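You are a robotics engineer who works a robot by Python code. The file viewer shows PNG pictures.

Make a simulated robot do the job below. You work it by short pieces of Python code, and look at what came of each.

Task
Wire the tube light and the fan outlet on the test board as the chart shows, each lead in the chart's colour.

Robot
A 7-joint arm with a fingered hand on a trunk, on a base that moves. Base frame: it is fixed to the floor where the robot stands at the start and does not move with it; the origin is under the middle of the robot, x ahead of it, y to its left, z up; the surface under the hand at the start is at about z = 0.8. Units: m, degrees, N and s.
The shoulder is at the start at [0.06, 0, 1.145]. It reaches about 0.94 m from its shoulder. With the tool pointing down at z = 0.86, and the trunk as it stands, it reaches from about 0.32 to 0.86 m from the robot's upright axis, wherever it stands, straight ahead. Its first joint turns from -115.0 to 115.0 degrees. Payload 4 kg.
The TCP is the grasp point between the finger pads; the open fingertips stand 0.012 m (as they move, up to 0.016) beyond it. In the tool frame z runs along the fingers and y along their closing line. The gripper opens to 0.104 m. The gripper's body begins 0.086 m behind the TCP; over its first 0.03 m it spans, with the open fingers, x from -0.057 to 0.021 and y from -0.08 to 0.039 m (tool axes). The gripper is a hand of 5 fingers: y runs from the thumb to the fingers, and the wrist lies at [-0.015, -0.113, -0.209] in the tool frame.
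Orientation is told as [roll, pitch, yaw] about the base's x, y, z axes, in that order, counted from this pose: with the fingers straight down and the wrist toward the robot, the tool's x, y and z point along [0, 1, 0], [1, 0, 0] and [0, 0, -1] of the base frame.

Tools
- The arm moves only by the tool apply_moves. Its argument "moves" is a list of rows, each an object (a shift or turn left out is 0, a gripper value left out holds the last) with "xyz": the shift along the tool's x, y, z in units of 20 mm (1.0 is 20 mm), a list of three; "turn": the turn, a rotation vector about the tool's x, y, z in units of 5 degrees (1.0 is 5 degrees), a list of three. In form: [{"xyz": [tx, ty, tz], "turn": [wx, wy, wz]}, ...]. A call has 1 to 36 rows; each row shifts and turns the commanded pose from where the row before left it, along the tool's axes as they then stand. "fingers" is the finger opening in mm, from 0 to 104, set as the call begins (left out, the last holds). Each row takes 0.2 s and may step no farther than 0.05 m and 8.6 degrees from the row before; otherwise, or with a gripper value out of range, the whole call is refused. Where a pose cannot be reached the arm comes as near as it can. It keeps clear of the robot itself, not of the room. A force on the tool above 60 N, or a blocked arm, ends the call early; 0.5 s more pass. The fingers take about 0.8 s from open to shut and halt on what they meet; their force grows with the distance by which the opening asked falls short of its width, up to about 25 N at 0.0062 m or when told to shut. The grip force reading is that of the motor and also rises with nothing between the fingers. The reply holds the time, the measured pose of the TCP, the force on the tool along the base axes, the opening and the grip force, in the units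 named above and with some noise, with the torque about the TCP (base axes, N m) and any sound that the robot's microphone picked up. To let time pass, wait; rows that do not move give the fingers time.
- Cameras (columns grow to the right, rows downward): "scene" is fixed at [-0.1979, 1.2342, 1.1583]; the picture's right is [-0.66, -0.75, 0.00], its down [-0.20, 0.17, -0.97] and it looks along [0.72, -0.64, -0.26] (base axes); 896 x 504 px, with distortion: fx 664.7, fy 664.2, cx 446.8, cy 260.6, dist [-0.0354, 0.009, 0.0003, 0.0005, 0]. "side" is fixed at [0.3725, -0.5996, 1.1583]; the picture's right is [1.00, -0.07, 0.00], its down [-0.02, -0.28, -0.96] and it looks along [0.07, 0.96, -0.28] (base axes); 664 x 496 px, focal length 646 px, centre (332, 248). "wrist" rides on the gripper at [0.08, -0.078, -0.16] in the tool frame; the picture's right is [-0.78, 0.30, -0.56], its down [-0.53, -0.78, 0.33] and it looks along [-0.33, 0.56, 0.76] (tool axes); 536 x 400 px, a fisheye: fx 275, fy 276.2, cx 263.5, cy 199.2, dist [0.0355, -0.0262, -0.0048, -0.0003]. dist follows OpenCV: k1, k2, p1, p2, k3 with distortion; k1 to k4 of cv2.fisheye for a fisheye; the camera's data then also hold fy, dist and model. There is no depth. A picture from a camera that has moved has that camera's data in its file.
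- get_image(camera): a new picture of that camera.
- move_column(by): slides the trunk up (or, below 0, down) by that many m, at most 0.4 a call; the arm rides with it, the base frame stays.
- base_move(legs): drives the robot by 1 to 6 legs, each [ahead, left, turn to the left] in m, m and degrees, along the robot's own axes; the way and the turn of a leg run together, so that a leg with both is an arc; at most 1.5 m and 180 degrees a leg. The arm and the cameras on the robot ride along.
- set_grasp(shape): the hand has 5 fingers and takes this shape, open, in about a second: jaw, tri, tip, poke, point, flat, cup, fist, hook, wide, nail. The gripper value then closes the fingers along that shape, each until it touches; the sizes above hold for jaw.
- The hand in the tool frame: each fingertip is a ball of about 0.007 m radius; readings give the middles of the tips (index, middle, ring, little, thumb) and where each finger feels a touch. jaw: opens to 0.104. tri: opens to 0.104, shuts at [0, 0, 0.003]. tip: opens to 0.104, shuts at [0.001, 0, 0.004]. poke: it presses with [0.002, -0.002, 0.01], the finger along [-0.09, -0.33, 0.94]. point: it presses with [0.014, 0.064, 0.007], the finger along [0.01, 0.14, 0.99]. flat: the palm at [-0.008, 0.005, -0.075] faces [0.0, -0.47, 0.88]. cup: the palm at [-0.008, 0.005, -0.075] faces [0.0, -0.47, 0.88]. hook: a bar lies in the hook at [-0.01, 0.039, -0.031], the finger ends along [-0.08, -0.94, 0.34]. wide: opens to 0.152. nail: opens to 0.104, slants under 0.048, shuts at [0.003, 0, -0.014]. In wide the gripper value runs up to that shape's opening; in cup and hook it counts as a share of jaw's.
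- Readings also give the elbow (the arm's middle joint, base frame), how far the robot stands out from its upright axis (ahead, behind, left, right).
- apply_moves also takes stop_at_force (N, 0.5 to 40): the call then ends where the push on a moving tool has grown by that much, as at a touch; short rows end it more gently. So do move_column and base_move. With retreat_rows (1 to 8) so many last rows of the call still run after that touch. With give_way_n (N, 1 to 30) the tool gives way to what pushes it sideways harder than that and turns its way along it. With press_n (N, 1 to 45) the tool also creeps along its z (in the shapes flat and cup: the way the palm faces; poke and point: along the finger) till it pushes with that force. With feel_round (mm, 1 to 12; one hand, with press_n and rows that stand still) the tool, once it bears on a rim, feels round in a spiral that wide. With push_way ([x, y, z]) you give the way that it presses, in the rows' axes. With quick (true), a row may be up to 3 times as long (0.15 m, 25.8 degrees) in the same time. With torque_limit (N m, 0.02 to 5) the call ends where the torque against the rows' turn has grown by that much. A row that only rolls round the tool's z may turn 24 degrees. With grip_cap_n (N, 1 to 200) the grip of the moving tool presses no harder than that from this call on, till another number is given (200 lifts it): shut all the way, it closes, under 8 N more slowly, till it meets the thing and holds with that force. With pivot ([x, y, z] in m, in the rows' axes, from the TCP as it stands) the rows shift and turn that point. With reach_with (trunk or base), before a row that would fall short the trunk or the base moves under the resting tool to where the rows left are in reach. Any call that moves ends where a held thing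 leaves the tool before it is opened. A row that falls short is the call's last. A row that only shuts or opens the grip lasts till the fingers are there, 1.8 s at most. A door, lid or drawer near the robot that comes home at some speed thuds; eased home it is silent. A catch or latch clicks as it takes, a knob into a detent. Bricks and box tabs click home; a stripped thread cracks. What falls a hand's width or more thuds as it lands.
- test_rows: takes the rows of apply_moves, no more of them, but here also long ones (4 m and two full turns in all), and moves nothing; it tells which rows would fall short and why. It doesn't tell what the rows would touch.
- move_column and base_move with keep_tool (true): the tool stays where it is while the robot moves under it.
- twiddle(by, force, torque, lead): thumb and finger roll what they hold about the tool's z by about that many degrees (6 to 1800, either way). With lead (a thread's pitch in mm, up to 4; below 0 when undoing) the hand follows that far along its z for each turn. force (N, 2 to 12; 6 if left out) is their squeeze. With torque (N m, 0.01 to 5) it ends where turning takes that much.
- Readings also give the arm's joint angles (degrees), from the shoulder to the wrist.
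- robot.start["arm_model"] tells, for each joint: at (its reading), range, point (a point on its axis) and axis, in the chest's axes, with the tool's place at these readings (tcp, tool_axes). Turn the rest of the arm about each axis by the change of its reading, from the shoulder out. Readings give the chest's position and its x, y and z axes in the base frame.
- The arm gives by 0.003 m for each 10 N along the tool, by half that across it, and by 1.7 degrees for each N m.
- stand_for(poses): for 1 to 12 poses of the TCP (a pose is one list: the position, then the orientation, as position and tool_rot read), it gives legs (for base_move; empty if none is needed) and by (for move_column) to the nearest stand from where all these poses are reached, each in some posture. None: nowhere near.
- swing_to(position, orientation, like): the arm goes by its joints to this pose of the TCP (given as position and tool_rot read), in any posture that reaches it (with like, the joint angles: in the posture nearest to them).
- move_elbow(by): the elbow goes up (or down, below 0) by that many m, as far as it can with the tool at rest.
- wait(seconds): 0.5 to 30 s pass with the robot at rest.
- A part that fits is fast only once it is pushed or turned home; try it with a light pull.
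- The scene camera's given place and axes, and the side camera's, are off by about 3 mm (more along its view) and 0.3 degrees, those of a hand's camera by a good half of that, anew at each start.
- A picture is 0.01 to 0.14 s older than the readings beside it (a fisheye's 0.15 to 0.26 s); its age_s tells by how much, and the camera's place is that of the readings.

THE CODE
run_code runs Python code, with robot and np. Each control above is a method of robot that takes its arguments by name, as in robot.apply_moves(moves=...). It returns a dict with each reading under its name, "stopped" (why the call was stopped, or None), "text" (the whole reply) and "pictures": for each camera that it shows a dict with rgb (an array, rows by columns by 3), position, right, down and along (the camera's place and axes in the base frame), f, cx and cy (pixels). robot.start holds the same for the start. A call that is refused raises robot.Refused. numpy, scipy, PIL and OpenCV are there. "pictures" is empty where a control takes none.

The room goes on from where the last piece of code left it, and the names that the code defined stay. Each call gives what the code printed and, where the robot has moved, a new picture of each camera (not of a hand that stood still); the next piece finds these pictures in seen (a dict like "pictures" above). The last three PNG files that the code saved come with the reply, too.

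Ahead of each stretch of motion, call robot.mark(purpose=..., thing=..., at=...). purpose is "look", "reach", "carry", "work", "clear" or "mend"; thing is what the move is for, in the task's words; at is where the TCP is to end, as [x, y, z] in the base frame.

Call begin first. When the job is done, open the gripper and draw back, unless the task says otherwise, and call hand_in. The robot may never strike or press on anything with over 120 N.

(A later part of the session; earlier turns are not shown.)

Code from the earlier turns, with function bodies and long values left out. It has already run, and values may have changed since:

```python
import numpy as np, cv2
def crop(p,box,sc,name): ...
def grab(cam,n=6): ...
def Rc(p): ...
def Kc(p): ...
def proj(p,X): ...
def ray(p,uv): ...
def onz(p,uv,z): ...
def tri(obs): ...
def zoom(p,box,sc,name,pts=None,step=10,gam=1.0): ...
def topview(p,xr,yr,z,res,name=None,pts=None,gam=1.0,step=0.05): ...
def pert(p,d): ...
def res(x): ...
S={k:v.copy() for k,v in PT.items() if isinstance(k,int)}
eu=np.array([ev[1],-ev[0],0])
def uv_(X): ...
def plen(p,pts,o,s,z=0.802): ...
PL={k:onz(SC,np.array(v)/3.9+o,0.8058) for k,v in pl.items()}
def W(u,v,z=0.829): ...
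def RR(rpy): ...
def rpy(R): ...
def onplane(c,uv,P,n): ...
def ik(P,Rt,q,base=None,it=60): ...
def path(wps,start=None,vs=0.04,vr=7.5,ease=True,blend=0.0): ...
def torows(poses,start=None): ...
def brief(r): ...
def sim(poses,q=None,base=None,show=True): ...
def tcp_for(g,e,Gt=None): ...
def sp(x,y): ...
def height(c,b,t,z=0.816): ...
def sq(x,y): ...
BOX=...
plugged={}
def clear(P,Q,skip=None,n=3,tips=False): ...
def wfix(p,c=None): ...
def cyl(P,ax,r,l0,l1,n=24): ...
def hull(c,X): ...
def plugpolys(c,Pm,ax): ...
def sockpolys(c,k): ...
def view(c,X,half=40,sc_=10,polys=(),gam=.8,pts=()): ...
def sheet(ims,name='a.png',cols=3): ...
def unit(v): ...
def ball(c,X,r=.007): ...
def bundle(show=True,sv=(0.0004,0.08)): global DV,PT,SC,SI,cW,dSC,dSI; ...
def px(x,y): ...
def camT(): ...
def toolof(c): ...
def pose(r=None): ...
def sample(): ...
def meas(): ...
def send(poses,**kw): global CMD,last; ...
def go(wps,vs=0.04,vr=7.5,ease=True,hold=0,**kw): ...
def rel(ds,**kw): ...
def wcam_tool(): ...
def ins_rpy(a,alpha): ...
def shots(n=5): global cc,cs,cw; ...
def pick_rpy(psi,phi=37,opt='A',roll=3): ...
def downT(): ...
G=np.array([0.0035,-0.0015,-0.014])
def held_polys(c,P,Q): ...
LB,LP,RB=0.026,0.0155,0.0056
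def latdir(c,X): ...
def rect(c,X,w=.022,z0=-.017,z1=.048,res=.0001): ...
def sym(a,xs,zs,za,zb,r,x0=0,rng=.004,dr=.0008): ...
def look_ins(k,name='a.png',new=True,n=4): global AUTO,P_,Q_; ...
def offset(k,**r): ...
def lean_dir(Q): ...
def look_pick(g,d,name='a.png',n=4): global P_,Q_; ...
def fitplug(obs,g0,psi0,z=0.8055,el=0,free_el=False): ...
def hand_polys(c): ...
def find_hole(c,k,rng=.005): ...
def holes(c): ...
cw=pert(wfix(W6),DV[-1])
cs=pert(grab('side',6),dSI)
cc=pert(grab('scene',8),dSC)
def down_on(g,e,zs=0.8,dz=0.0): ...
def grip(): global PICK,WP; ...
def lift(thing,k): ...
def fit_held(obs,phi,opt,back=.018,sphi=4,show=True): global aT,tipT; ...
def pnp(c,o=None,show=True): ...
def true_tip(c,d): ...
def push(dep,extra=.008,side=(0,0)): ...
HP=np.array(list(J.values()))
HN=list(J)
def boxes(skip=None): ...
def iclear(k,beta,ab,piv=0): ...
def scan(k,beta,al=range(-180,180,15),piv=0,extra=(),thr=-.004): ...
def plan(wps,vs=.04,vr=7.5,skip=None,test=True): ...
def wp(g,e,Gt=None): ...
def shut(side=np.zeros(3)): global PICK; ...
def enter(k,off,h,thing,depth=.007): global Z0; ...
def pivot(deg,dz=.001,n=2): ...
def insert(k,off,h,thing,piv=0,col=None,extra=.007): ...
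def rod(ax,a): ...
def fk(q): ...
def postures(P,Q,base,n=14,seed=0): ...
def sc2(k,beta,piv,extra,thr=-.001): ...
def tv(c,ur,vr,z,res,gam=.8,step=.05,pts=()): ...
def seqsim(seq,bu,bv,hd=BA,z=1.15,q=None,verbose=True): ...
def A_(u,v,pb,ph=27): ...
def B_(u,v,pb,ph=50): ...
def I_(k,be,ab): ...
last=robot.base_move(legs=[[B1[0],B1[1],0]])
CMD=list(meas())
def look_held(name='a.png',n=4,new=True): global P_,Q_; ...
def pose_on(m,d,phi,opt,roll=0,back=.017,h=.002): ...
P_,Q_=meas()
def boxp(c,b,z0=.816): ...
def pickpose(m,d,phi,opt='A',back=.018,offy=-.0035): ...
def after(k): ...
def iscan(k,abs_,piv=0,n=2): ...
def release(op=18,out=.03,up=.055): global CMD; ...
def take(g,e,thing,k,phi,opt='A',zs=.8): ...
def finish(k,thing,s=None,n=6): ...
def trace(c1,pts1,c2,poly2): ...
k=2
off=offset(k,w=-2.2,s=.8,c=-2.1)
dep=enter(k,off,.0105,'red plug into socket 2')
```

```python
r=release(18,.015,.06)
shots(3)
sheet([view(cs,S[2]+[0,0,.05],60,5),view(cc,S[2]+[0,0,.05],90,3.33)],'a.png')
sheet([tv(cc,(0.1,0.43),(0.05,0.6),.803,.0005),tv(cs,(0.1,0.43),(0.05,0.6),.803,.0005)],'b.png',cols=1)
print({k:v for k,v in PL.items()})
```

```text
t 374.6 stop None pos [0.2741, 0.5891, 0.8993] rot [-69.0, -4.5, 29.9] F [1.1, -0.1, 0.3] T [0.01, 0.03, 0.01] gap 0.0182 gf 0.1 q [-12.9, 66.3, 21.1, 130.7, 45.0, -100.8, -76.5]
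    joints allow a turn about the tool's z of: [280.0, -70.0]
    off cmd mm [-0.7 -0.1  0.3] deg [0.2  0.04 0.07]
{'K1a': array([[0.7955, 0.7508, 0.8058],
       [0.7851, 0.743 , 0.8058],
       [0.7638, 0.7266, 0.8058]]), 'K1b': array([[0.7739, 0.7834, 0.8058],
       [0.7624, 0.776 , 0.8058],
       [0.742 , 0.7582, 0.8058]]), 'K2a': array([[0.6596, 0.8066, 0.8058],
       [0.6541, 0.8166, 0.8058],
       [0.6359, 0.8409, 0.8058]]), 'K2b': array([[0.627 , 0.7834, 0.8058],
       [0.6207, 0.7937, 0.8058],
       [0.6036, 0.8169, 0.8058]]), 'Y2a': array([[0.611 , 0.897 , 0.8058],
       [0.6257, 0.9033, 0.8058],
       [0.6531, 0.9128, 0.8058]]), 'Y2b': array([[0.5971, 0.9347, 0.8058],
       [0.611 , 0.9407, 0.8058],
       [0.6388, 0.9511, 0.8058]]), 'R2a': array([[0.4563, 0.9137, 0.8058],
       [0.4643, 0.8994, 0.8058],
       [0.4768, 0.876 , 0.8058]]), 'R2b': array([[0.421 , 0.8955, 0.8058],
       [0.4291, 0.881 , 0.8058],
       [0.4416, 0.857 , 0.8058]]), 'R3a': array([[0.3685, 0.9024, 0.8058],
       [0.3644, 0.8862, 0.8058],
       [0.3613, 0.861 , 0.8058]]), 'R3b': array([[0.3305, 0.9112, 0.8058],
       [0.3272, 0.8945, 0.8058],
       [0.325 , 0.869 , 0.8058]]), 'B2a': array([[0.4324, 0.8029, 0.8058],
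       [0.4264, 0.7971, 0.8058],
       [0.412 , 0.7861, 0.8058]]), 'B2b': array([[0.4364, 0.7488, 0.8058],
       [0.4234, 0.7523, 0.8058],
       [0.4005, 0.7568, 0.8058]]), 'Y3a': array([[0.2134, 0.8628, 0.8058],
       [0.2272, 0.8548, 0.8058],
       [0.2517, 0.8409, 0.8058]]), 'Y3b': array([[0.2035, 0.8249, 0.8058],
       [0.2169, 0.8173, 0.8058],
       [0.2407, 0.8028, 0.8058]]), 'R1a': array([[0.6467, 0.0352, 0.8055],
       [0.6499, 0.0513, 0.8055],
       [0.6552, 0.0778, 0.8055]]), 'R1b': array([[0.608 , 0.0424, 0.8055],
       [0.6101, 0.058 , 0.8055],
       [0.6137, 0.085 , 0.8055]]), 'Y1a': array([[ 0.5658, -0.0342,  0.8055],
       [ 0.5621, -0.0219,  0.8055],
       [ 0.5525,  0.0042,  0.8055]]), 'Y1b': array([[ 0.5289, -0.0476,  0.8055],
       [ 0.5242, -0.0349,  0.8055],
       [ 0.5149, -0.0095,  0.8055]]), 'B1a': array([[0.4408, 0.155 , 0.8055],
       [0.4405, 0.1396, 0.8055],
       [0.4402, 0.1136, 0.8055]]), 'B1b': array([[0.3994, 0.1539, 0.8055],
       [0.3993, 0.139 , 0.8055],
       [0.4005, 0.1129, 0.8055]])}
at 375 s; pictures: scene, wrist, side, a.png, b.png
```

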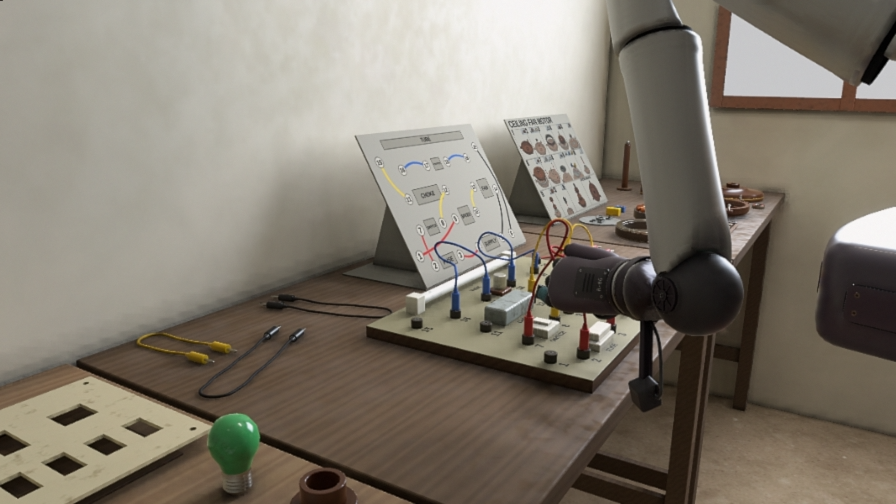

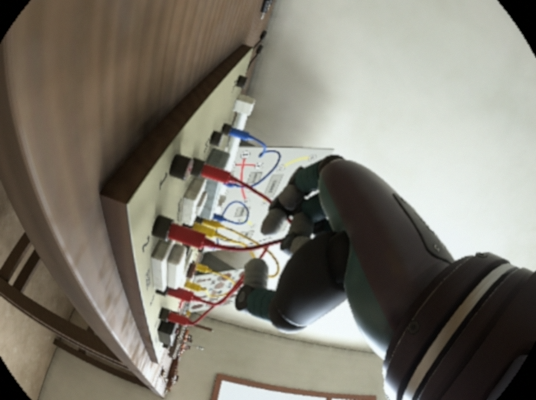

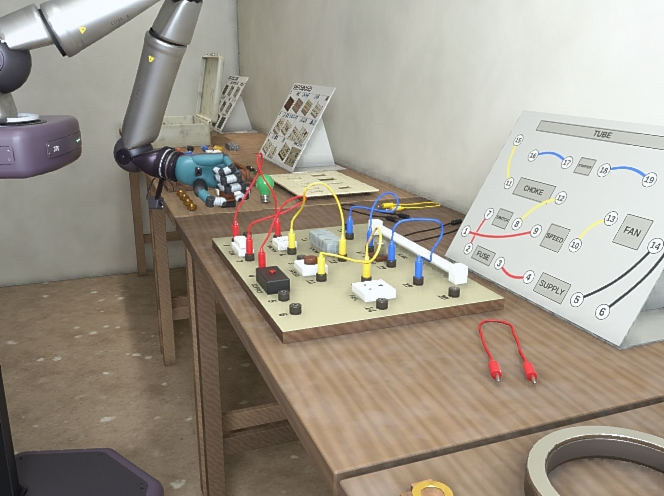

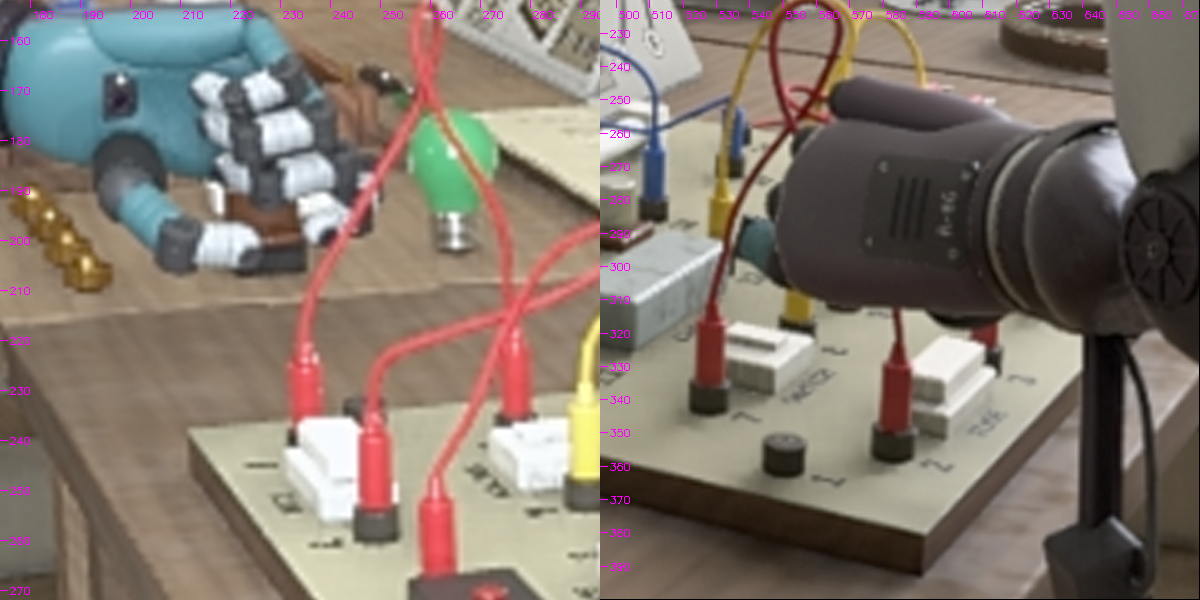

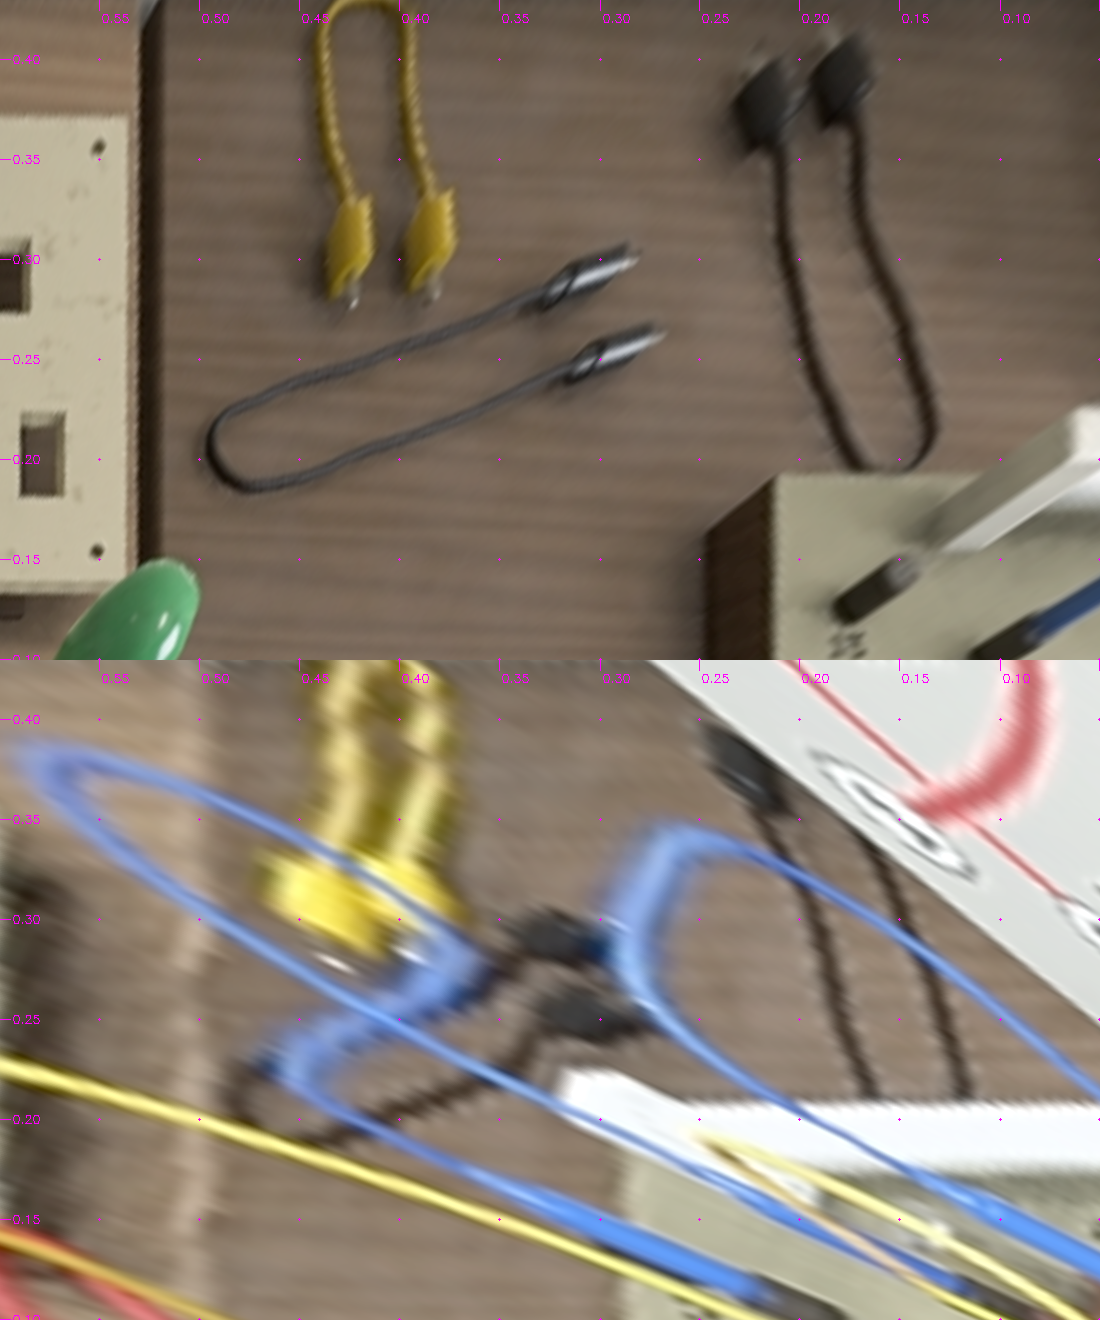

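```python
for k,ex in ((5,[]),(5,[14]),(14,[5]),(6,[5,14]),(20,[5,14,6]),(6,[5,14,20])):
    for be in (36,40,45,-63):
        print(k,ex,be,sc2(k,be,0,ex))
m=PL['K2b'][1:].mean(0); d=unit(PL['K2b'][0]-PL['K2b'][2])
sheet([view(c,m,h,320/h,plugpolys(c,m,d)) for c,h in ((cw,30),(cs,25),(cc,20))],'a.png')
```

```text
5 [] 36 -150:-1 -140:2 -130:0 -120:-0 -110:-1 -100:-1 -90:-1 -80:-1 -70:-0 -60:0 -50:2 -40:2 -30:0 -20:-0 -10:1 0:4 10:6 20:12 30:8 40:4 50:1 60:0 70:0 80:-0 90:-0 100:-1
5 [] 40 -140:1 -130:0 -120:-1 -110:-1 -100:-1 -90:-1 -80:-1 -70:-1 -60:0 -50:-0 -40:-0 0:0 10:2 20:8 30:8 40:4 50:1 60:0 70:-0 80:-0
5 [] 45 -140:1 -130:-0 -120:-1 -70:-1 -60:-0 10:-1 20:3 30:3 40:3 50:1 60:0 70:-0 80:-0
5 [] -63 -180:19 -170:16 -160:13 -150:7 -140:5 -130:2 -120:-0 -40:1 -10:11 0:16 10:13 20:9 30:4 40:0 130:0 140:4 150:8 160:12 170:16
5 [14] 36 -150:-1 -140:2 -130:0 -120:-0 -110:-1 -100:-1 -90:-1 -80:-1 -70:-0 -60:0 -50:2 -40:2 -30:0 -20:-0 -10:1 0:4 10:6 20:12 30:8 40:4 50:1 60:0 70:0 80:-0 90:-0 100:-1
5 [14] 40 -140:1 -130:0 -120:-1 -110:-1 -100:-1 -90:-1 -80:-1 -70:-1 -60:0 -50:-0 -40:-0 0:0 10:2 20:8 30:8 40:4 50:1 60:0 70:-0 80:-0
5 [14] 45 -140:1 -130:-0 -120:-1 -70:-1 -60:-0 10:-1 20:3 30:3 40:3 50:1 60:0 70:-0 80:-0
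5 [14] -63 -180:19 -170:16 -160:13 -150:7 -140:5 -130:2 -120:-0 -40:1 -10:11 0:16 10:13 20:9 30:4 40:0 130:0 140:4 150:8 160:12 170:16
14 [5] 36 -170:1 -160:3 -150:6 -140:6 -130:5 -120:5 -110:5 -100:5 -90:5 -80:5 -70:5 -60:5 -50:6 -40:9 -30:12 -20:15 -10:17 0:15 10:14 20:12 30:9 40:7 50:6 60:6 70:5 80:2 90:-0 100:-1 110:-1
14 [5] 40 -160:1 -150:3 -140:6 -130:5 -120:5 -110:5 -100:5 -90:5 -80:5 -70:5 -60:5 -50:6 -40:9 -30:12 -20:15 -10:15 0:13 10:12 20:12 30:9 40:7 50:6 60:5 70:4 80:-0
14 [5] 45 -150:1 -140:3 -130:3 -120:3 -110:3 -100:3 -90:3 -80:3 -70:5 -60:5 -50:6 -40:9 -30:12 -20:13 -10:12 0:9 10:8 20:8 30:5 40:3 50:3 60:3 70:2
14 [5] -63 -180:19 -170:17 -160:12 -150:8 -140:5 -130:5 -120:5 -110:-0 -40:6 -30:7 0:3 30:1 40:4 50:4 60:4 70:4 80:4 90:4 100:4 110:4 120:4 130:6 140:8 150:11 160:14 170:17
6 [5, 14] 36 -170:1 -160:10 -150:12 -140:4 -130:-0 -100:-1 -90:3 -80:6 -70:11 -60:12 -50:12 -40:12 -30:13 -20:13 -10:13 0:12 10:12 20:12 30:12 40:12 50:12 60:12 70:12 80:7 90:-1 120:-1
6 [5, 14] 40 -170:1 -160:9 -150:9 -140:2 -100:-0 -90:4 -80:6 -70:11 -60:8 -50:8 -40:8 -30:9 -20:9 -10:9 0:8 10:8 20:8 30:8 40:8 50:8 60:8 70:8 80:8 90:1
6 [5, 14] 45 -170:-1 -160:4 -150:6 -100:1 -90:4 -80:7 -70:7 -60:3 -50:3 -40:3 -30:4 -20:4 -10:4 0:3 10:3 20:3 30:3 40:3 50:3 60:3 70:3 80:3 90:2
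6 [5, 14] -63 -180:19 -170:19 -160:19 -150:19 -140:13 -130:7 -120:7 -110:7 -100:7 -80:1 -10:2 0:3 10:1 80:1 90:6 100:10 110:15 120:19 130:19 140:19 150:19 160:19 170:19
20 [5, 14, 6] 36 -110:2 -100:7 -90:10 -80:12 -70:13 -60:14 -50:16 -40:17 -30:18 -20:17 -10:16 0:13 10:8 20:3
20 [5, 14, 6] 40 -110:3 -100:6 -90:8 -80:8 -70:9 -60:10 -50:12 -40:14 -30:15 -20:14 -10:13 0:12 10:8 20:3
20 [5, 14, 6] 45 -110:3 -100:3 -90:3 -80:3 -70:4 -60:6 -50:8 -40:9 -30:12 -20:11 -10:10 0:9 10:8 20:3
20 [5, 14, 6] -63 -180:6 -50:9 70:-1 80:2 90:4 100:9 110:17 120:19 130:19 140:19 150:19 160:18 170:16
6 [5, 14, 20] 36 -170:1 -160:10 -150:12 -140:4 -130:-0 -100:-1 -90:3 -80:6 -70:11 -60:12 -50:12 -40:12 -30:13 -20:13 -10:13 0:12 10:12 20:12 30:12 40:12 50:12 60:12 70:12 80:7 90:-1 120:-1
6 [5, 14, 20] 40 -170:1 -160:9 -150:9 -140:2 -100:-0 -90:4 -80:6 -70:11 -60:8 -50:8 -40:8 -30:9 -20:9 -10:9 0:8 10:8 20:8 30:8 40:8 50:8 60:8 70:8 80:8 90:1
6 [5, 14, 20] 45 -170:-1 -160:4 -150:6 -100:1 -90:4 -80:7 -70:7 -60:3 -50:3 -40:3 -30:4 -20:4 -10:4 0:3 10:3 20:3 30:3 40:3 50:3 60:3 70:3 80:3 90:2
6 [5, 14, 20] -63 -180:19 -170:19 -160:19 -150:19 -140:13 -130:7 -120:7 -110:7 -100:7 -80:1 -10:2 0:3 10:1 80:1 90:6 100:10 110:15 120:19 130:19 140:19 150:19 160:19 170:19
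at 375 s; pictures: a.png
```

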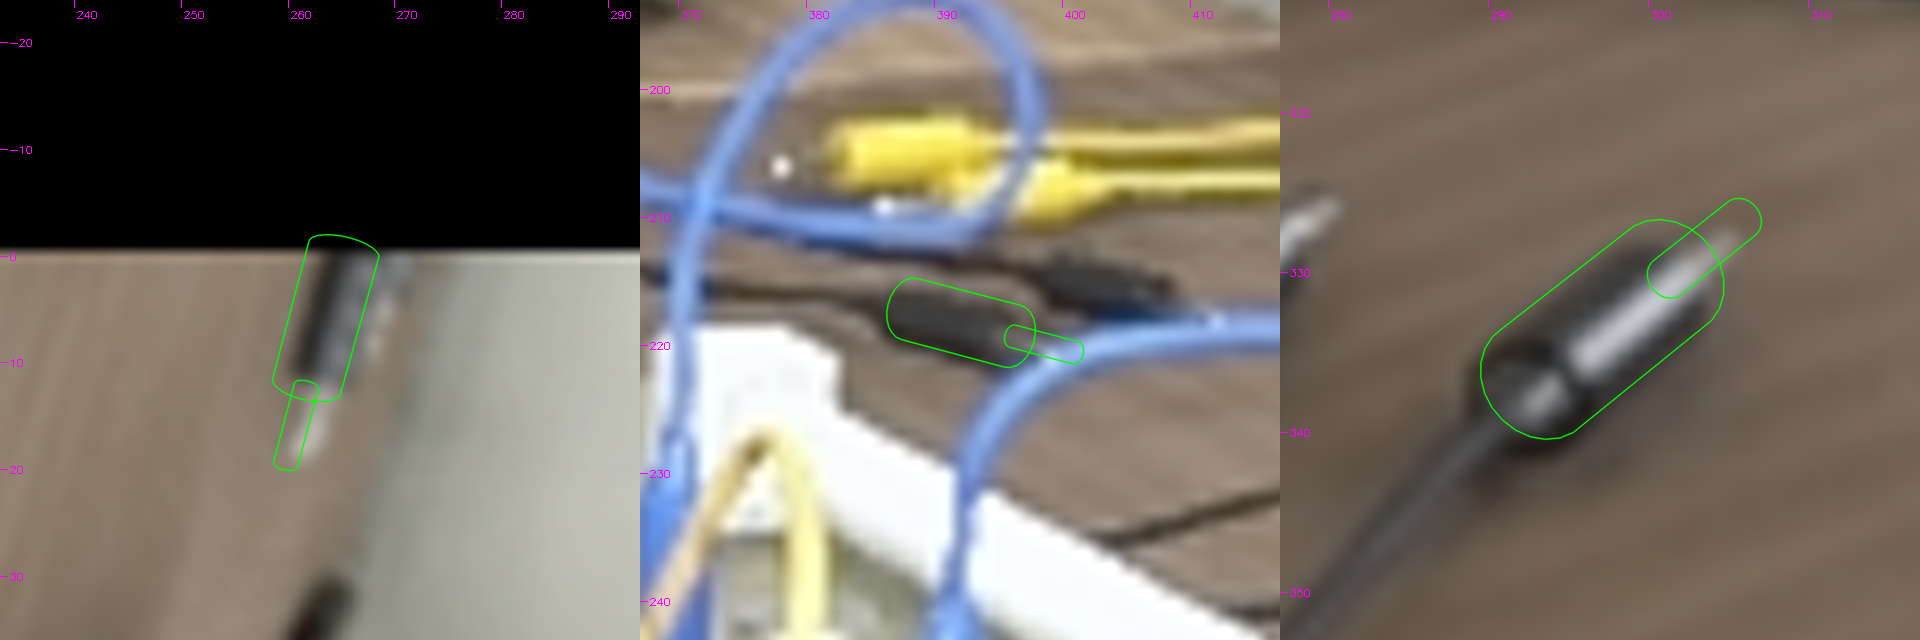

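```python
m=PL['K2b'][1:].mean(0); d=unit(PL['K2b'][0]-PL['K2b'][2]); m=m-d*.001
g,e=pickpose(m,d,53,'B'); print(g,e,clear(tcp_for(g,e),RR(e),n=4))
g0=CMD[0]+CMD[1]@G; print(uv_(g0),g0)
wps=[wp(W(-.125,.245,.92),[-66,-3,31]),wp(W(0.0,.31,.915),[-60,-1,33]),wp(g+[0,0,.055]-eu*.04,e),wp(g+[0,0,.032],e)]
ok=plan(wps)
if ok:
    robot.mark(purpose='reach',thing='black lead, first plug',at=list(tcp_for(g,e)))
    go(wps); shots(1); look_pick(m,d)
```

```text
[0.6058 0.8082 0.8088] [-53, 0, np.float64(34.960505102111796)] [(0.0014, 'ttip', 'table'), (0.0575, 'thIP', 'board'), (0.1112, 'thIP', 'tube'), (0.1179, 'thIP', 's15')]
[-0.1396  0.2011] [0.2665 0.6008 0.8998]
sim q [-15.  60.  32. 113.  53. -83. -97.] err 0.0000 margin 16 elbow [0.18 0.63 1.33] wrist [0.16 0.8  1.02]
sim q [ -13.   71.   31.   78.   54.  -59. -117.] err 0.0000 margin 37 elbow [0.21 0.63 1.27] wrist [0.33 0.84 1.01]
sim q [ -18.   87.   32.   44.   60.  -48. -134.] err 0.0000 margin 38 elbow [0.22 0.66 1.17] wrist [0.43 0.86 0.97]
14 rows; clearance (0.0334, 'ttip', 'table')
every row is in reach
t 378.0 stop None pos [0.6161, 0.7991, 0.8378] rot [-53.2, -0.1, 34.9] F [-0.3, 0.4, -0.9] T [0.0, 0.01, 0.0] gap 0.0182 gf 0.2 q [-17.9, 85.7, 30.9, 45.4, 61.4, -47.6, -134.2]
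    joints allow a turn about the tool's z of: [50.0, -20.0]
    off cmd mm [1.3 1.5 1.7] deg [-0.14 -0.16 -0.02]
at 378 s; pictures: scene, wrist, side, a.png
```

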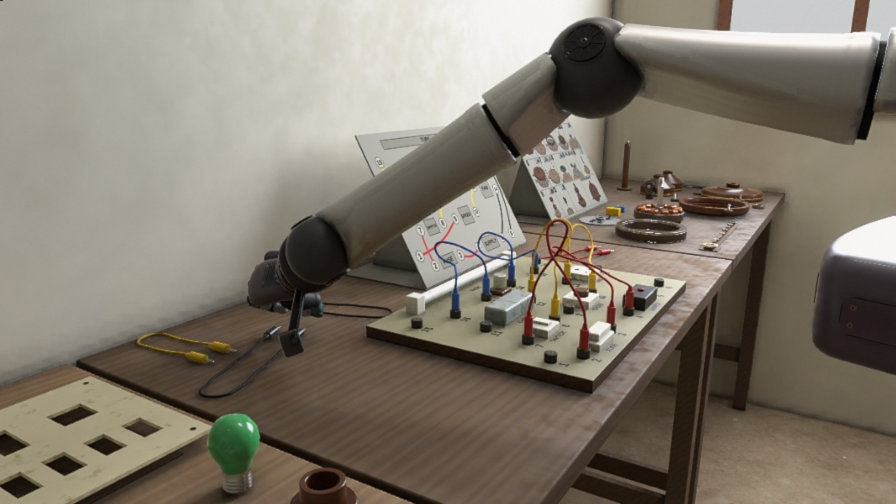

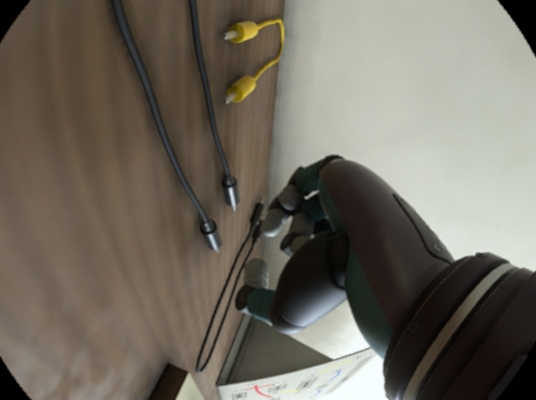

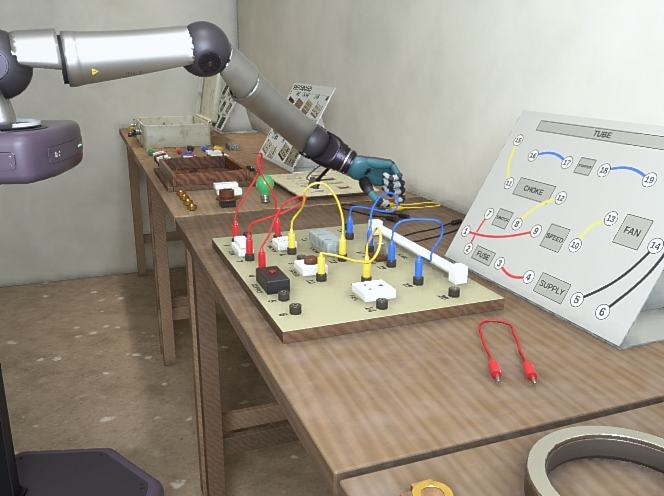

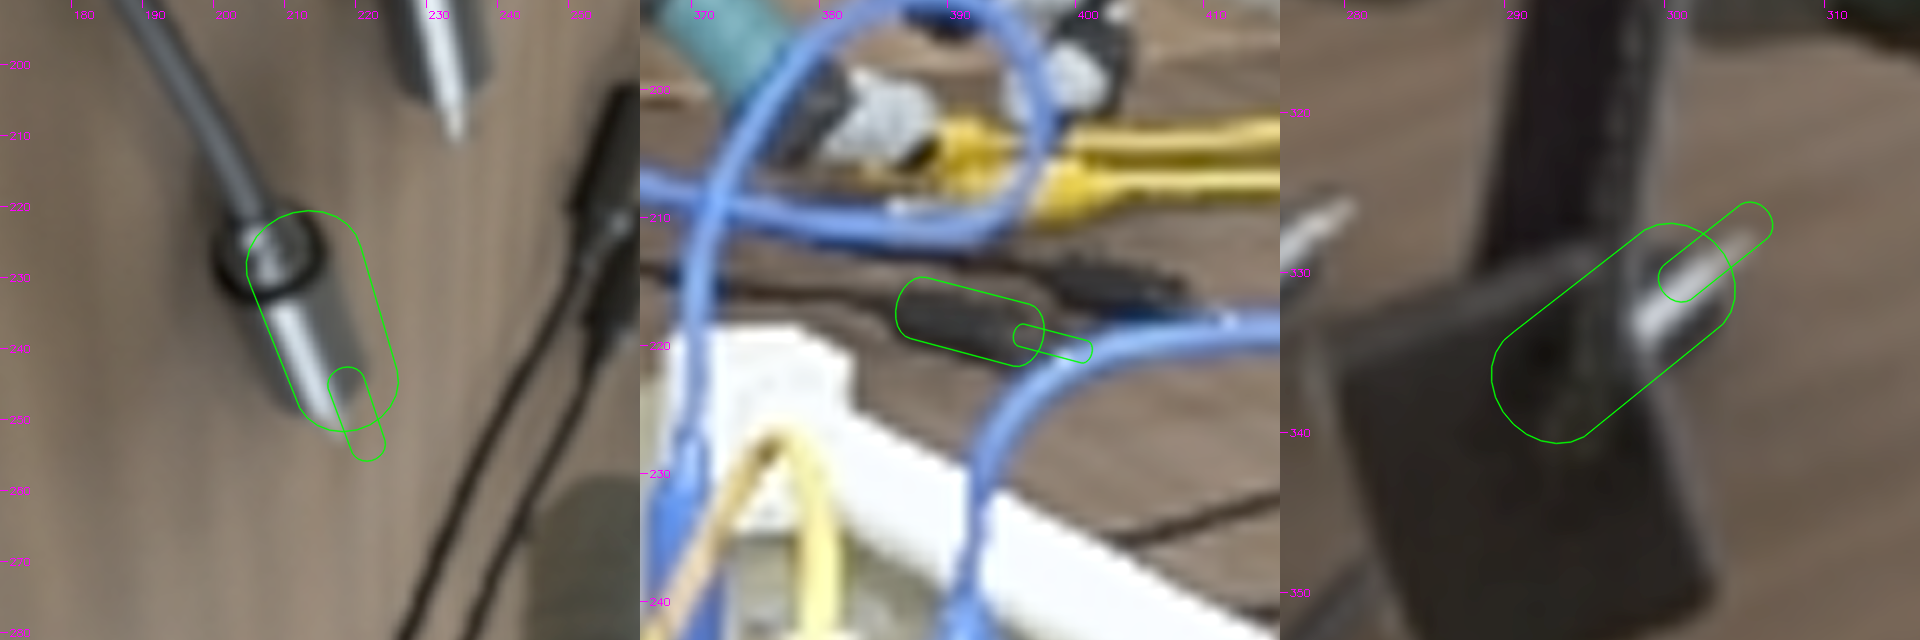

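```python
obs=[(cw,'b',(206.0,226.2)),(cw,'f',(214.8,242.8)),(cw,'t',(217.8,251.0)),(cs,'m',(391.3,218.6)),(cc,'t',(304.3,328.2))]
m1,d1,psi1=fitplug(obs,m,-55,free_el=False)
m2,d2,psi2=fitplug(obs,m,-55,free_el=True)
m3,d3,psi3=fitplug(obs[:3],m,-55)
print(m, P_+Q_@G)
sheet([view(cw,m2,30,640/60,plugpolys(cw,m2,d2)),view(cw,m3,30,640/60,plugpolys(cw,m3,d3)),view(cw,m,90,320/90,hand_polys(cw)[17:19])],'a.png')
```

```text
mid [0.6082 0.8085 0.8045] [0.2475 0.3011] psi -52.3 el -0.1 res [ 2.7  0.5  1.   0.2  1.6  0.  -2.5 -0.4  0.3  0.8 -2.5 -0.1]
mid [0.6101 0.8073 0.8026] [0.249  0.2995] psi -52.4 el -2.1 res [ 0.6  0.   0.2 -0.1  1.4 -0.1 -0.7  1.5  0.5  0.9 -0.1 -0.1]
mid [0.602  0.812  0.8055] [0.2426 0.3063] psi -51.7 el -0.1 res [ 0.3  0.1 -0.7 -0.   0.3 -0.1  0.  -0.1]
[0.6116 0.8061 0.8058] [0.6072 0.8098 0.8424]
at 378 s; pictures: a.png
```

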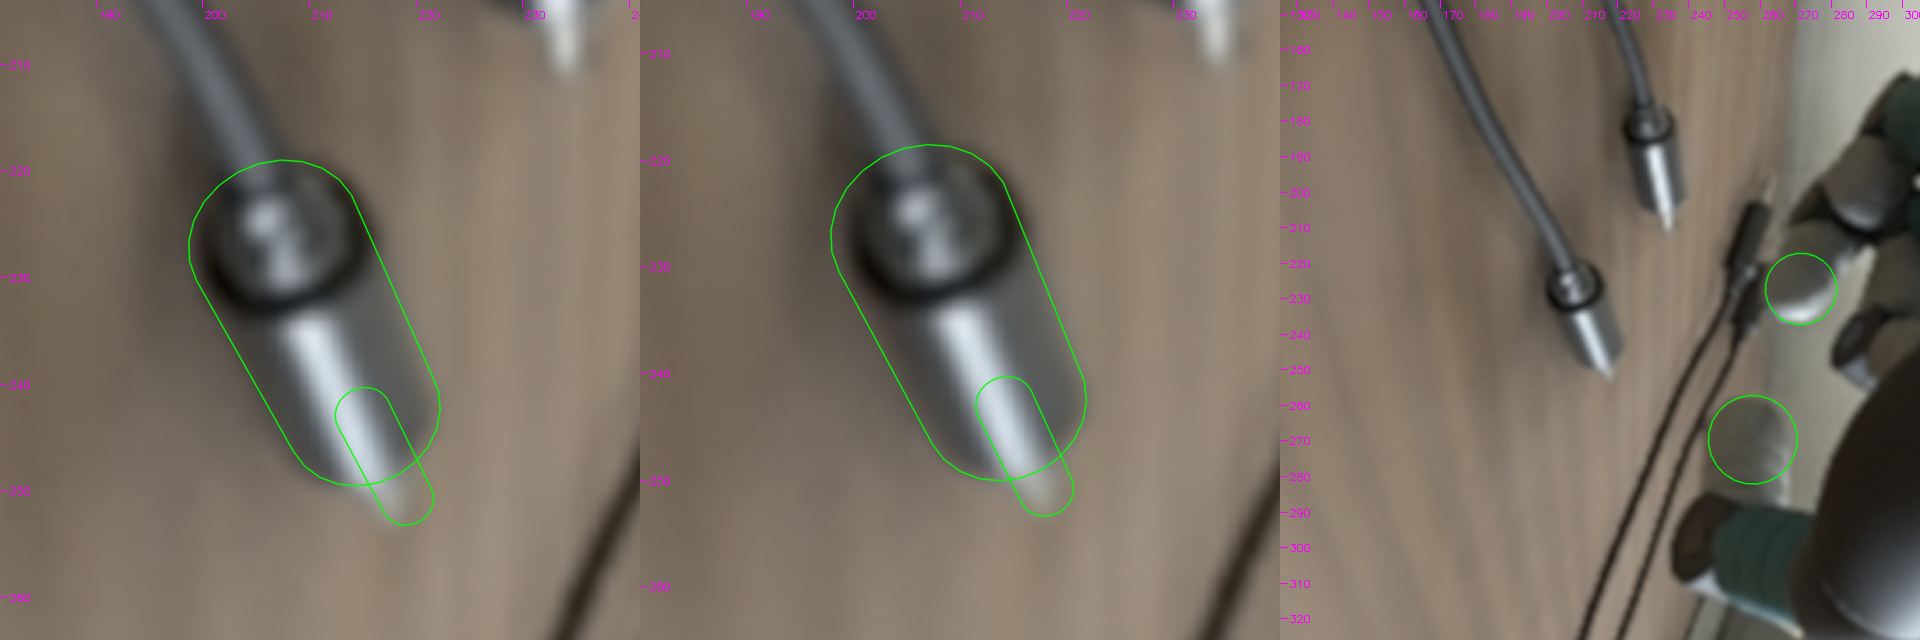

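```python
gG=P_+Q_@G
hp=lambda c:[hand_polys(c)[i] for i in (17,18,9,11,15)]
sheet([view(cs,gG,30,320/30,hp(cs)+plugpolys(cs,m2,d2)),view(cc,gG,45,320/45,hp(cc)+plugpolys(cc,m2,d2))],'a.png')
pl=[]
for k in ('K2a','K2b','Y2a','Y2b','K1a','K1b'):
    mm=PL[k][1:].mean(0); dd=unit(PL[k][0]-PL[k][2]); pl+=plugpolys(cw,mm,dd)
sheet([view(cw,(240,140),140,4,pl)],'b.png')
```

```text
at 378 s; pictures: a.png, b.png
```

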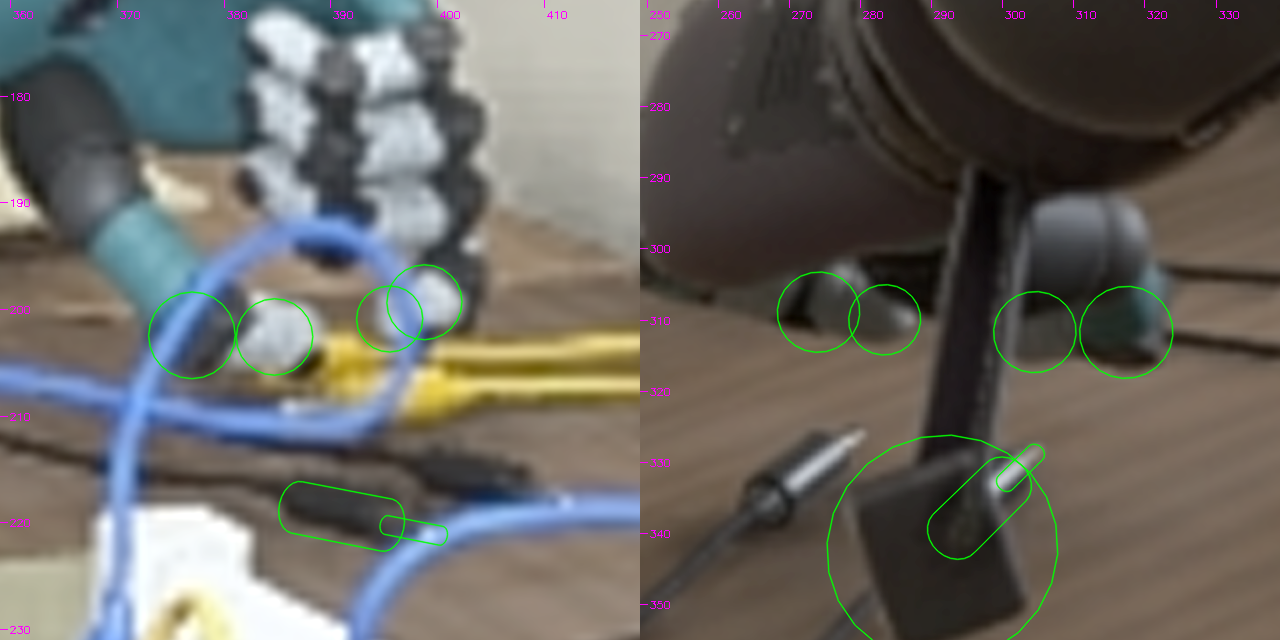

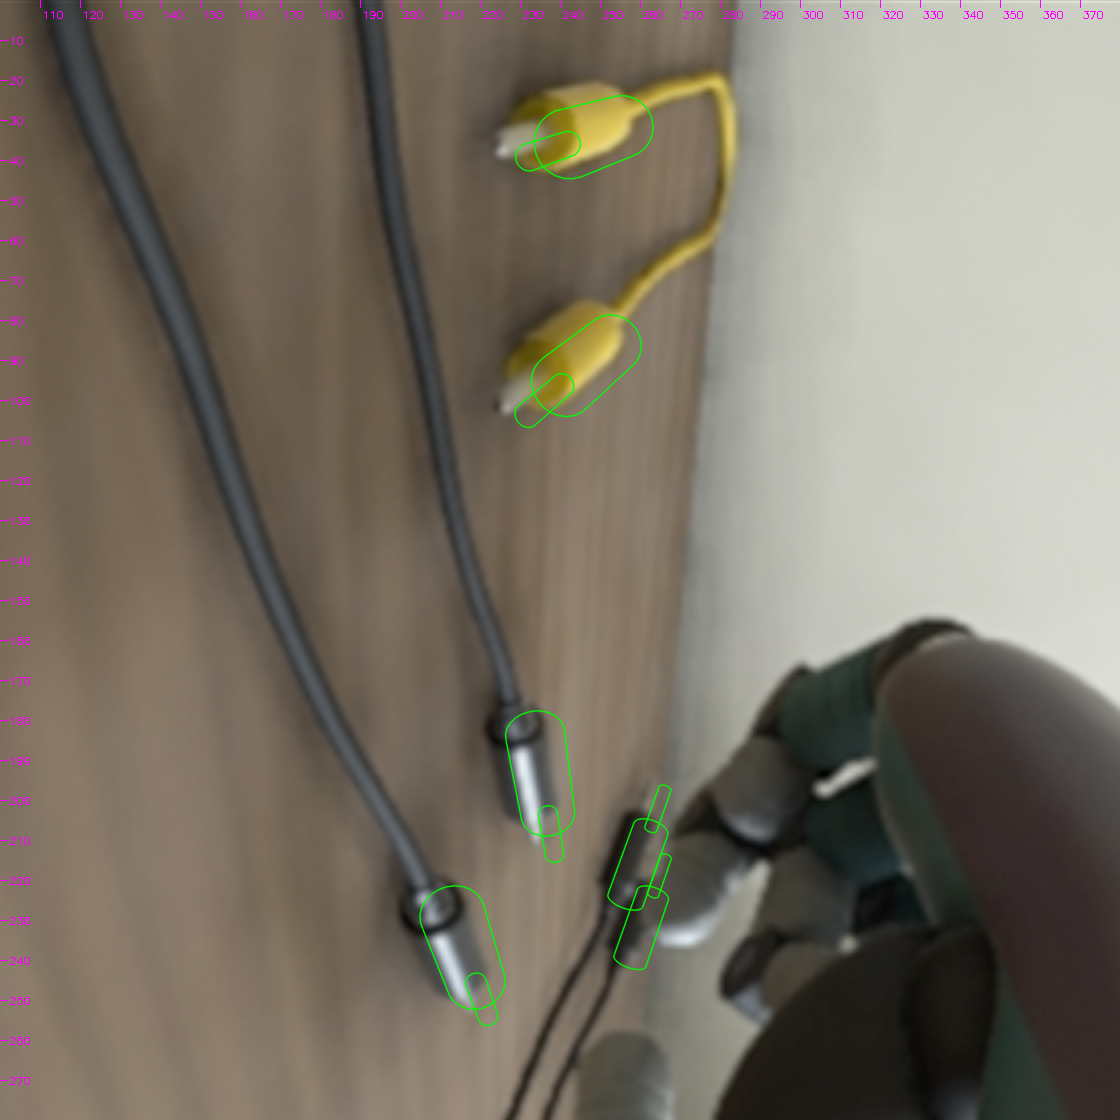

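```python
m=np.array([.6103,.8070,.8055]); psi=-53.5; d=np.array([np.cos(np.radians(psi)),np.sin(np.radians(psi)),0])
g,e=pickpose(m,d,53,'B'); print(g,e)
down_on(g,e,dz=-.0005)
shots(1); look_pick(m,d)
```

```text
[0.6045 0.8089 0.8085] [-53, 0, np.float64(36.5)]
t 379.4 stop None pos [0.6147, 0.801, 0.8058] rot [-53.1, -0.6, 36.6] F [-0.6, -0.5, 2.9] T [0.07, -0.07, 0.02] gap 0.0181 gf 0.0 q [-18.4, 89.1, 29.3, 43.9, 58.1, -45.4, -130.4]
    touch: [[0.0051, 0.0373, -0.0162], -, -, -, -]
    joints allow a turn about the tool's z of: [40.0, -20.0]
    off cmd mm [1.5 1.6 3.2] deg [ 0.29 -0.55  0.04]
at 380 s; pictures: scene, wrist, side, a.png
```

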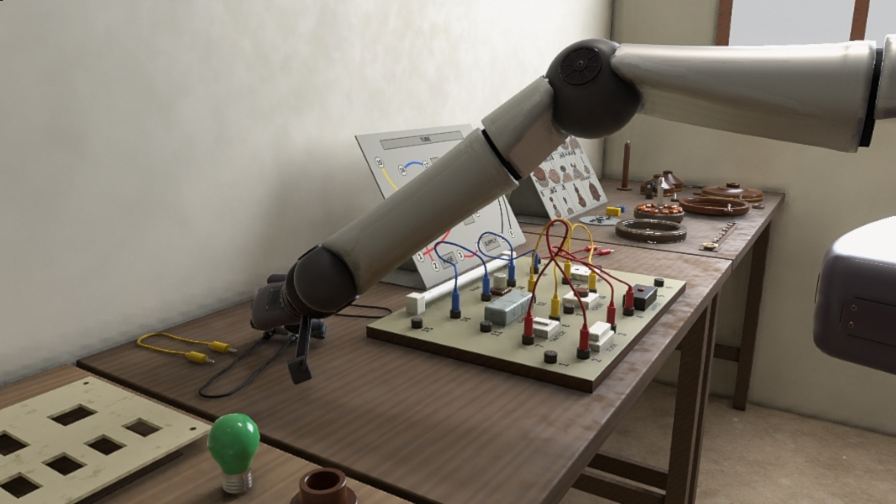

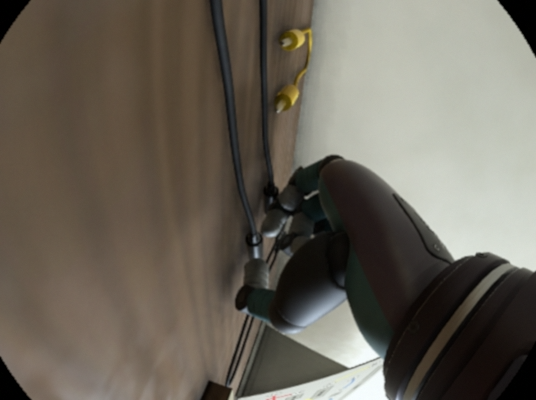

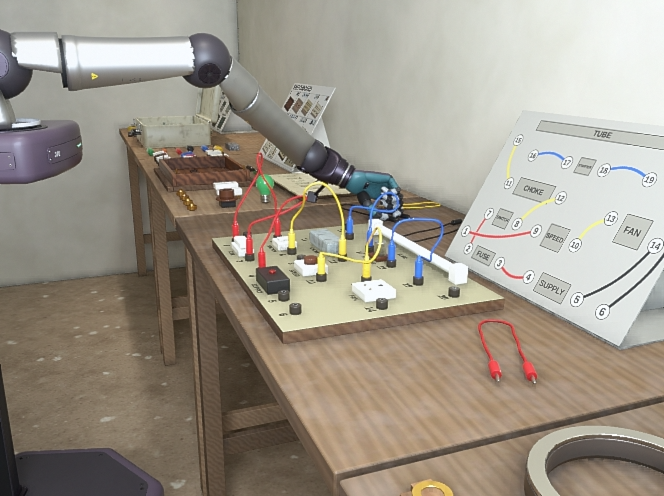

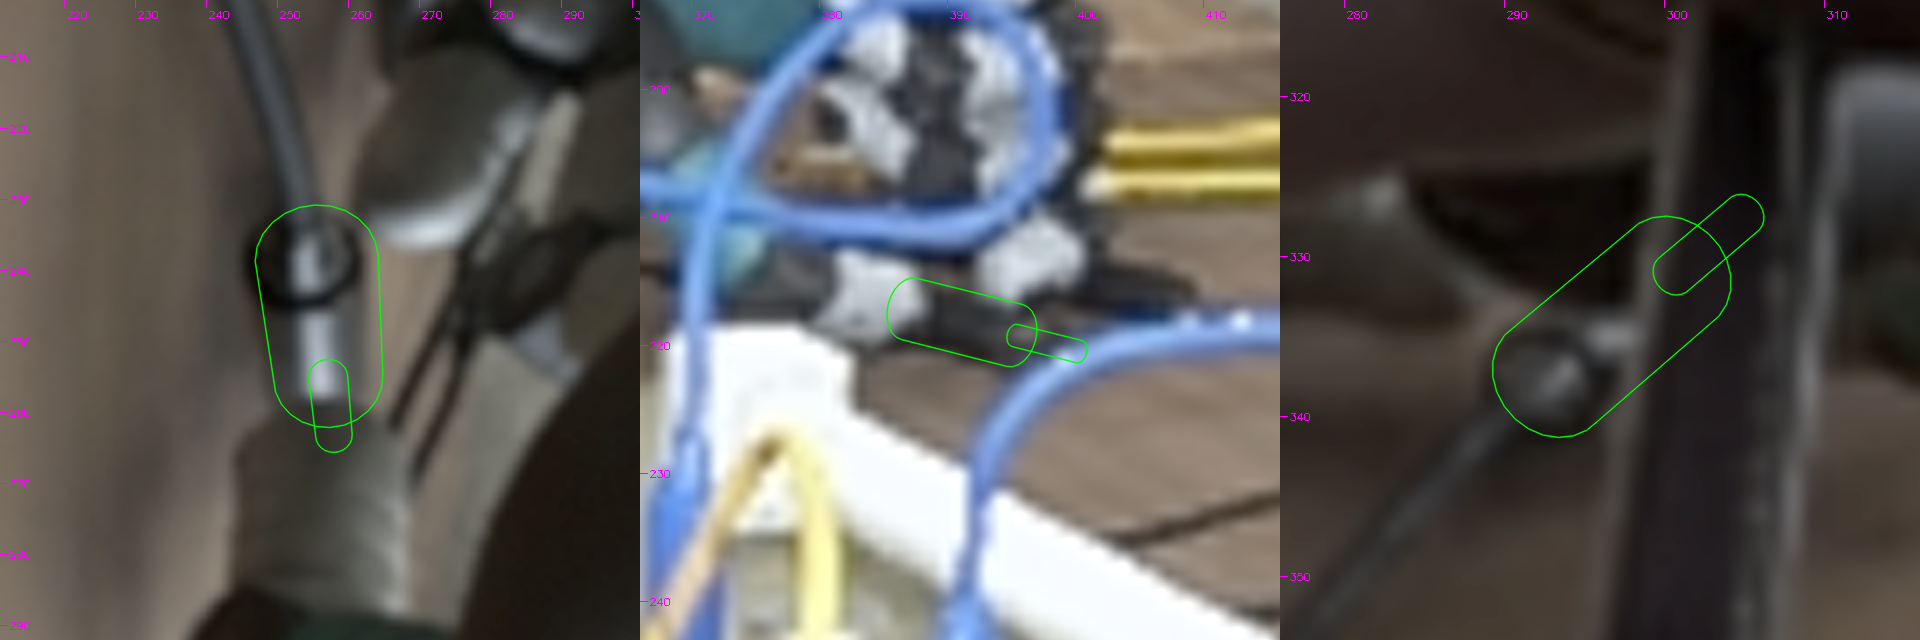

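```python
P,Q=meas(); CMD=[P,RR(e)]
side=-Q[:,1].copy(); side[2]=0; side=unit(side)*.004
rel([side/2,side/2,[0,0,0],[0,0,0]],press_n=3,push_way=downT())
print(meas()[0]+meas()[1]@G)
shots(1); look_pick(m,d)
```

```text
t 380.8 stop None pos [0.6122, 0.7969, 0.8041] rot [-53.1, -0.4, 36.5] F [-0.9, 0.9, 0.9] T [0.01, 0.02, 0.01] gap 0.0181 gf 0.1 q [-18.1, 88.7, 29.0, 45.4, 57.5, -45.7, -129.3]
    mean force: [-0.28, -0.43, 0.16]
    touch: [[0.0018, 0.0386, -0.0223], -, -, -, -]
    joints allow a turn about the tool's z of: [50.0, -20.0]
[0.6034 0.8069 0.809 ]
at 381 s; pictures: scene, wrist, side, a.png
```

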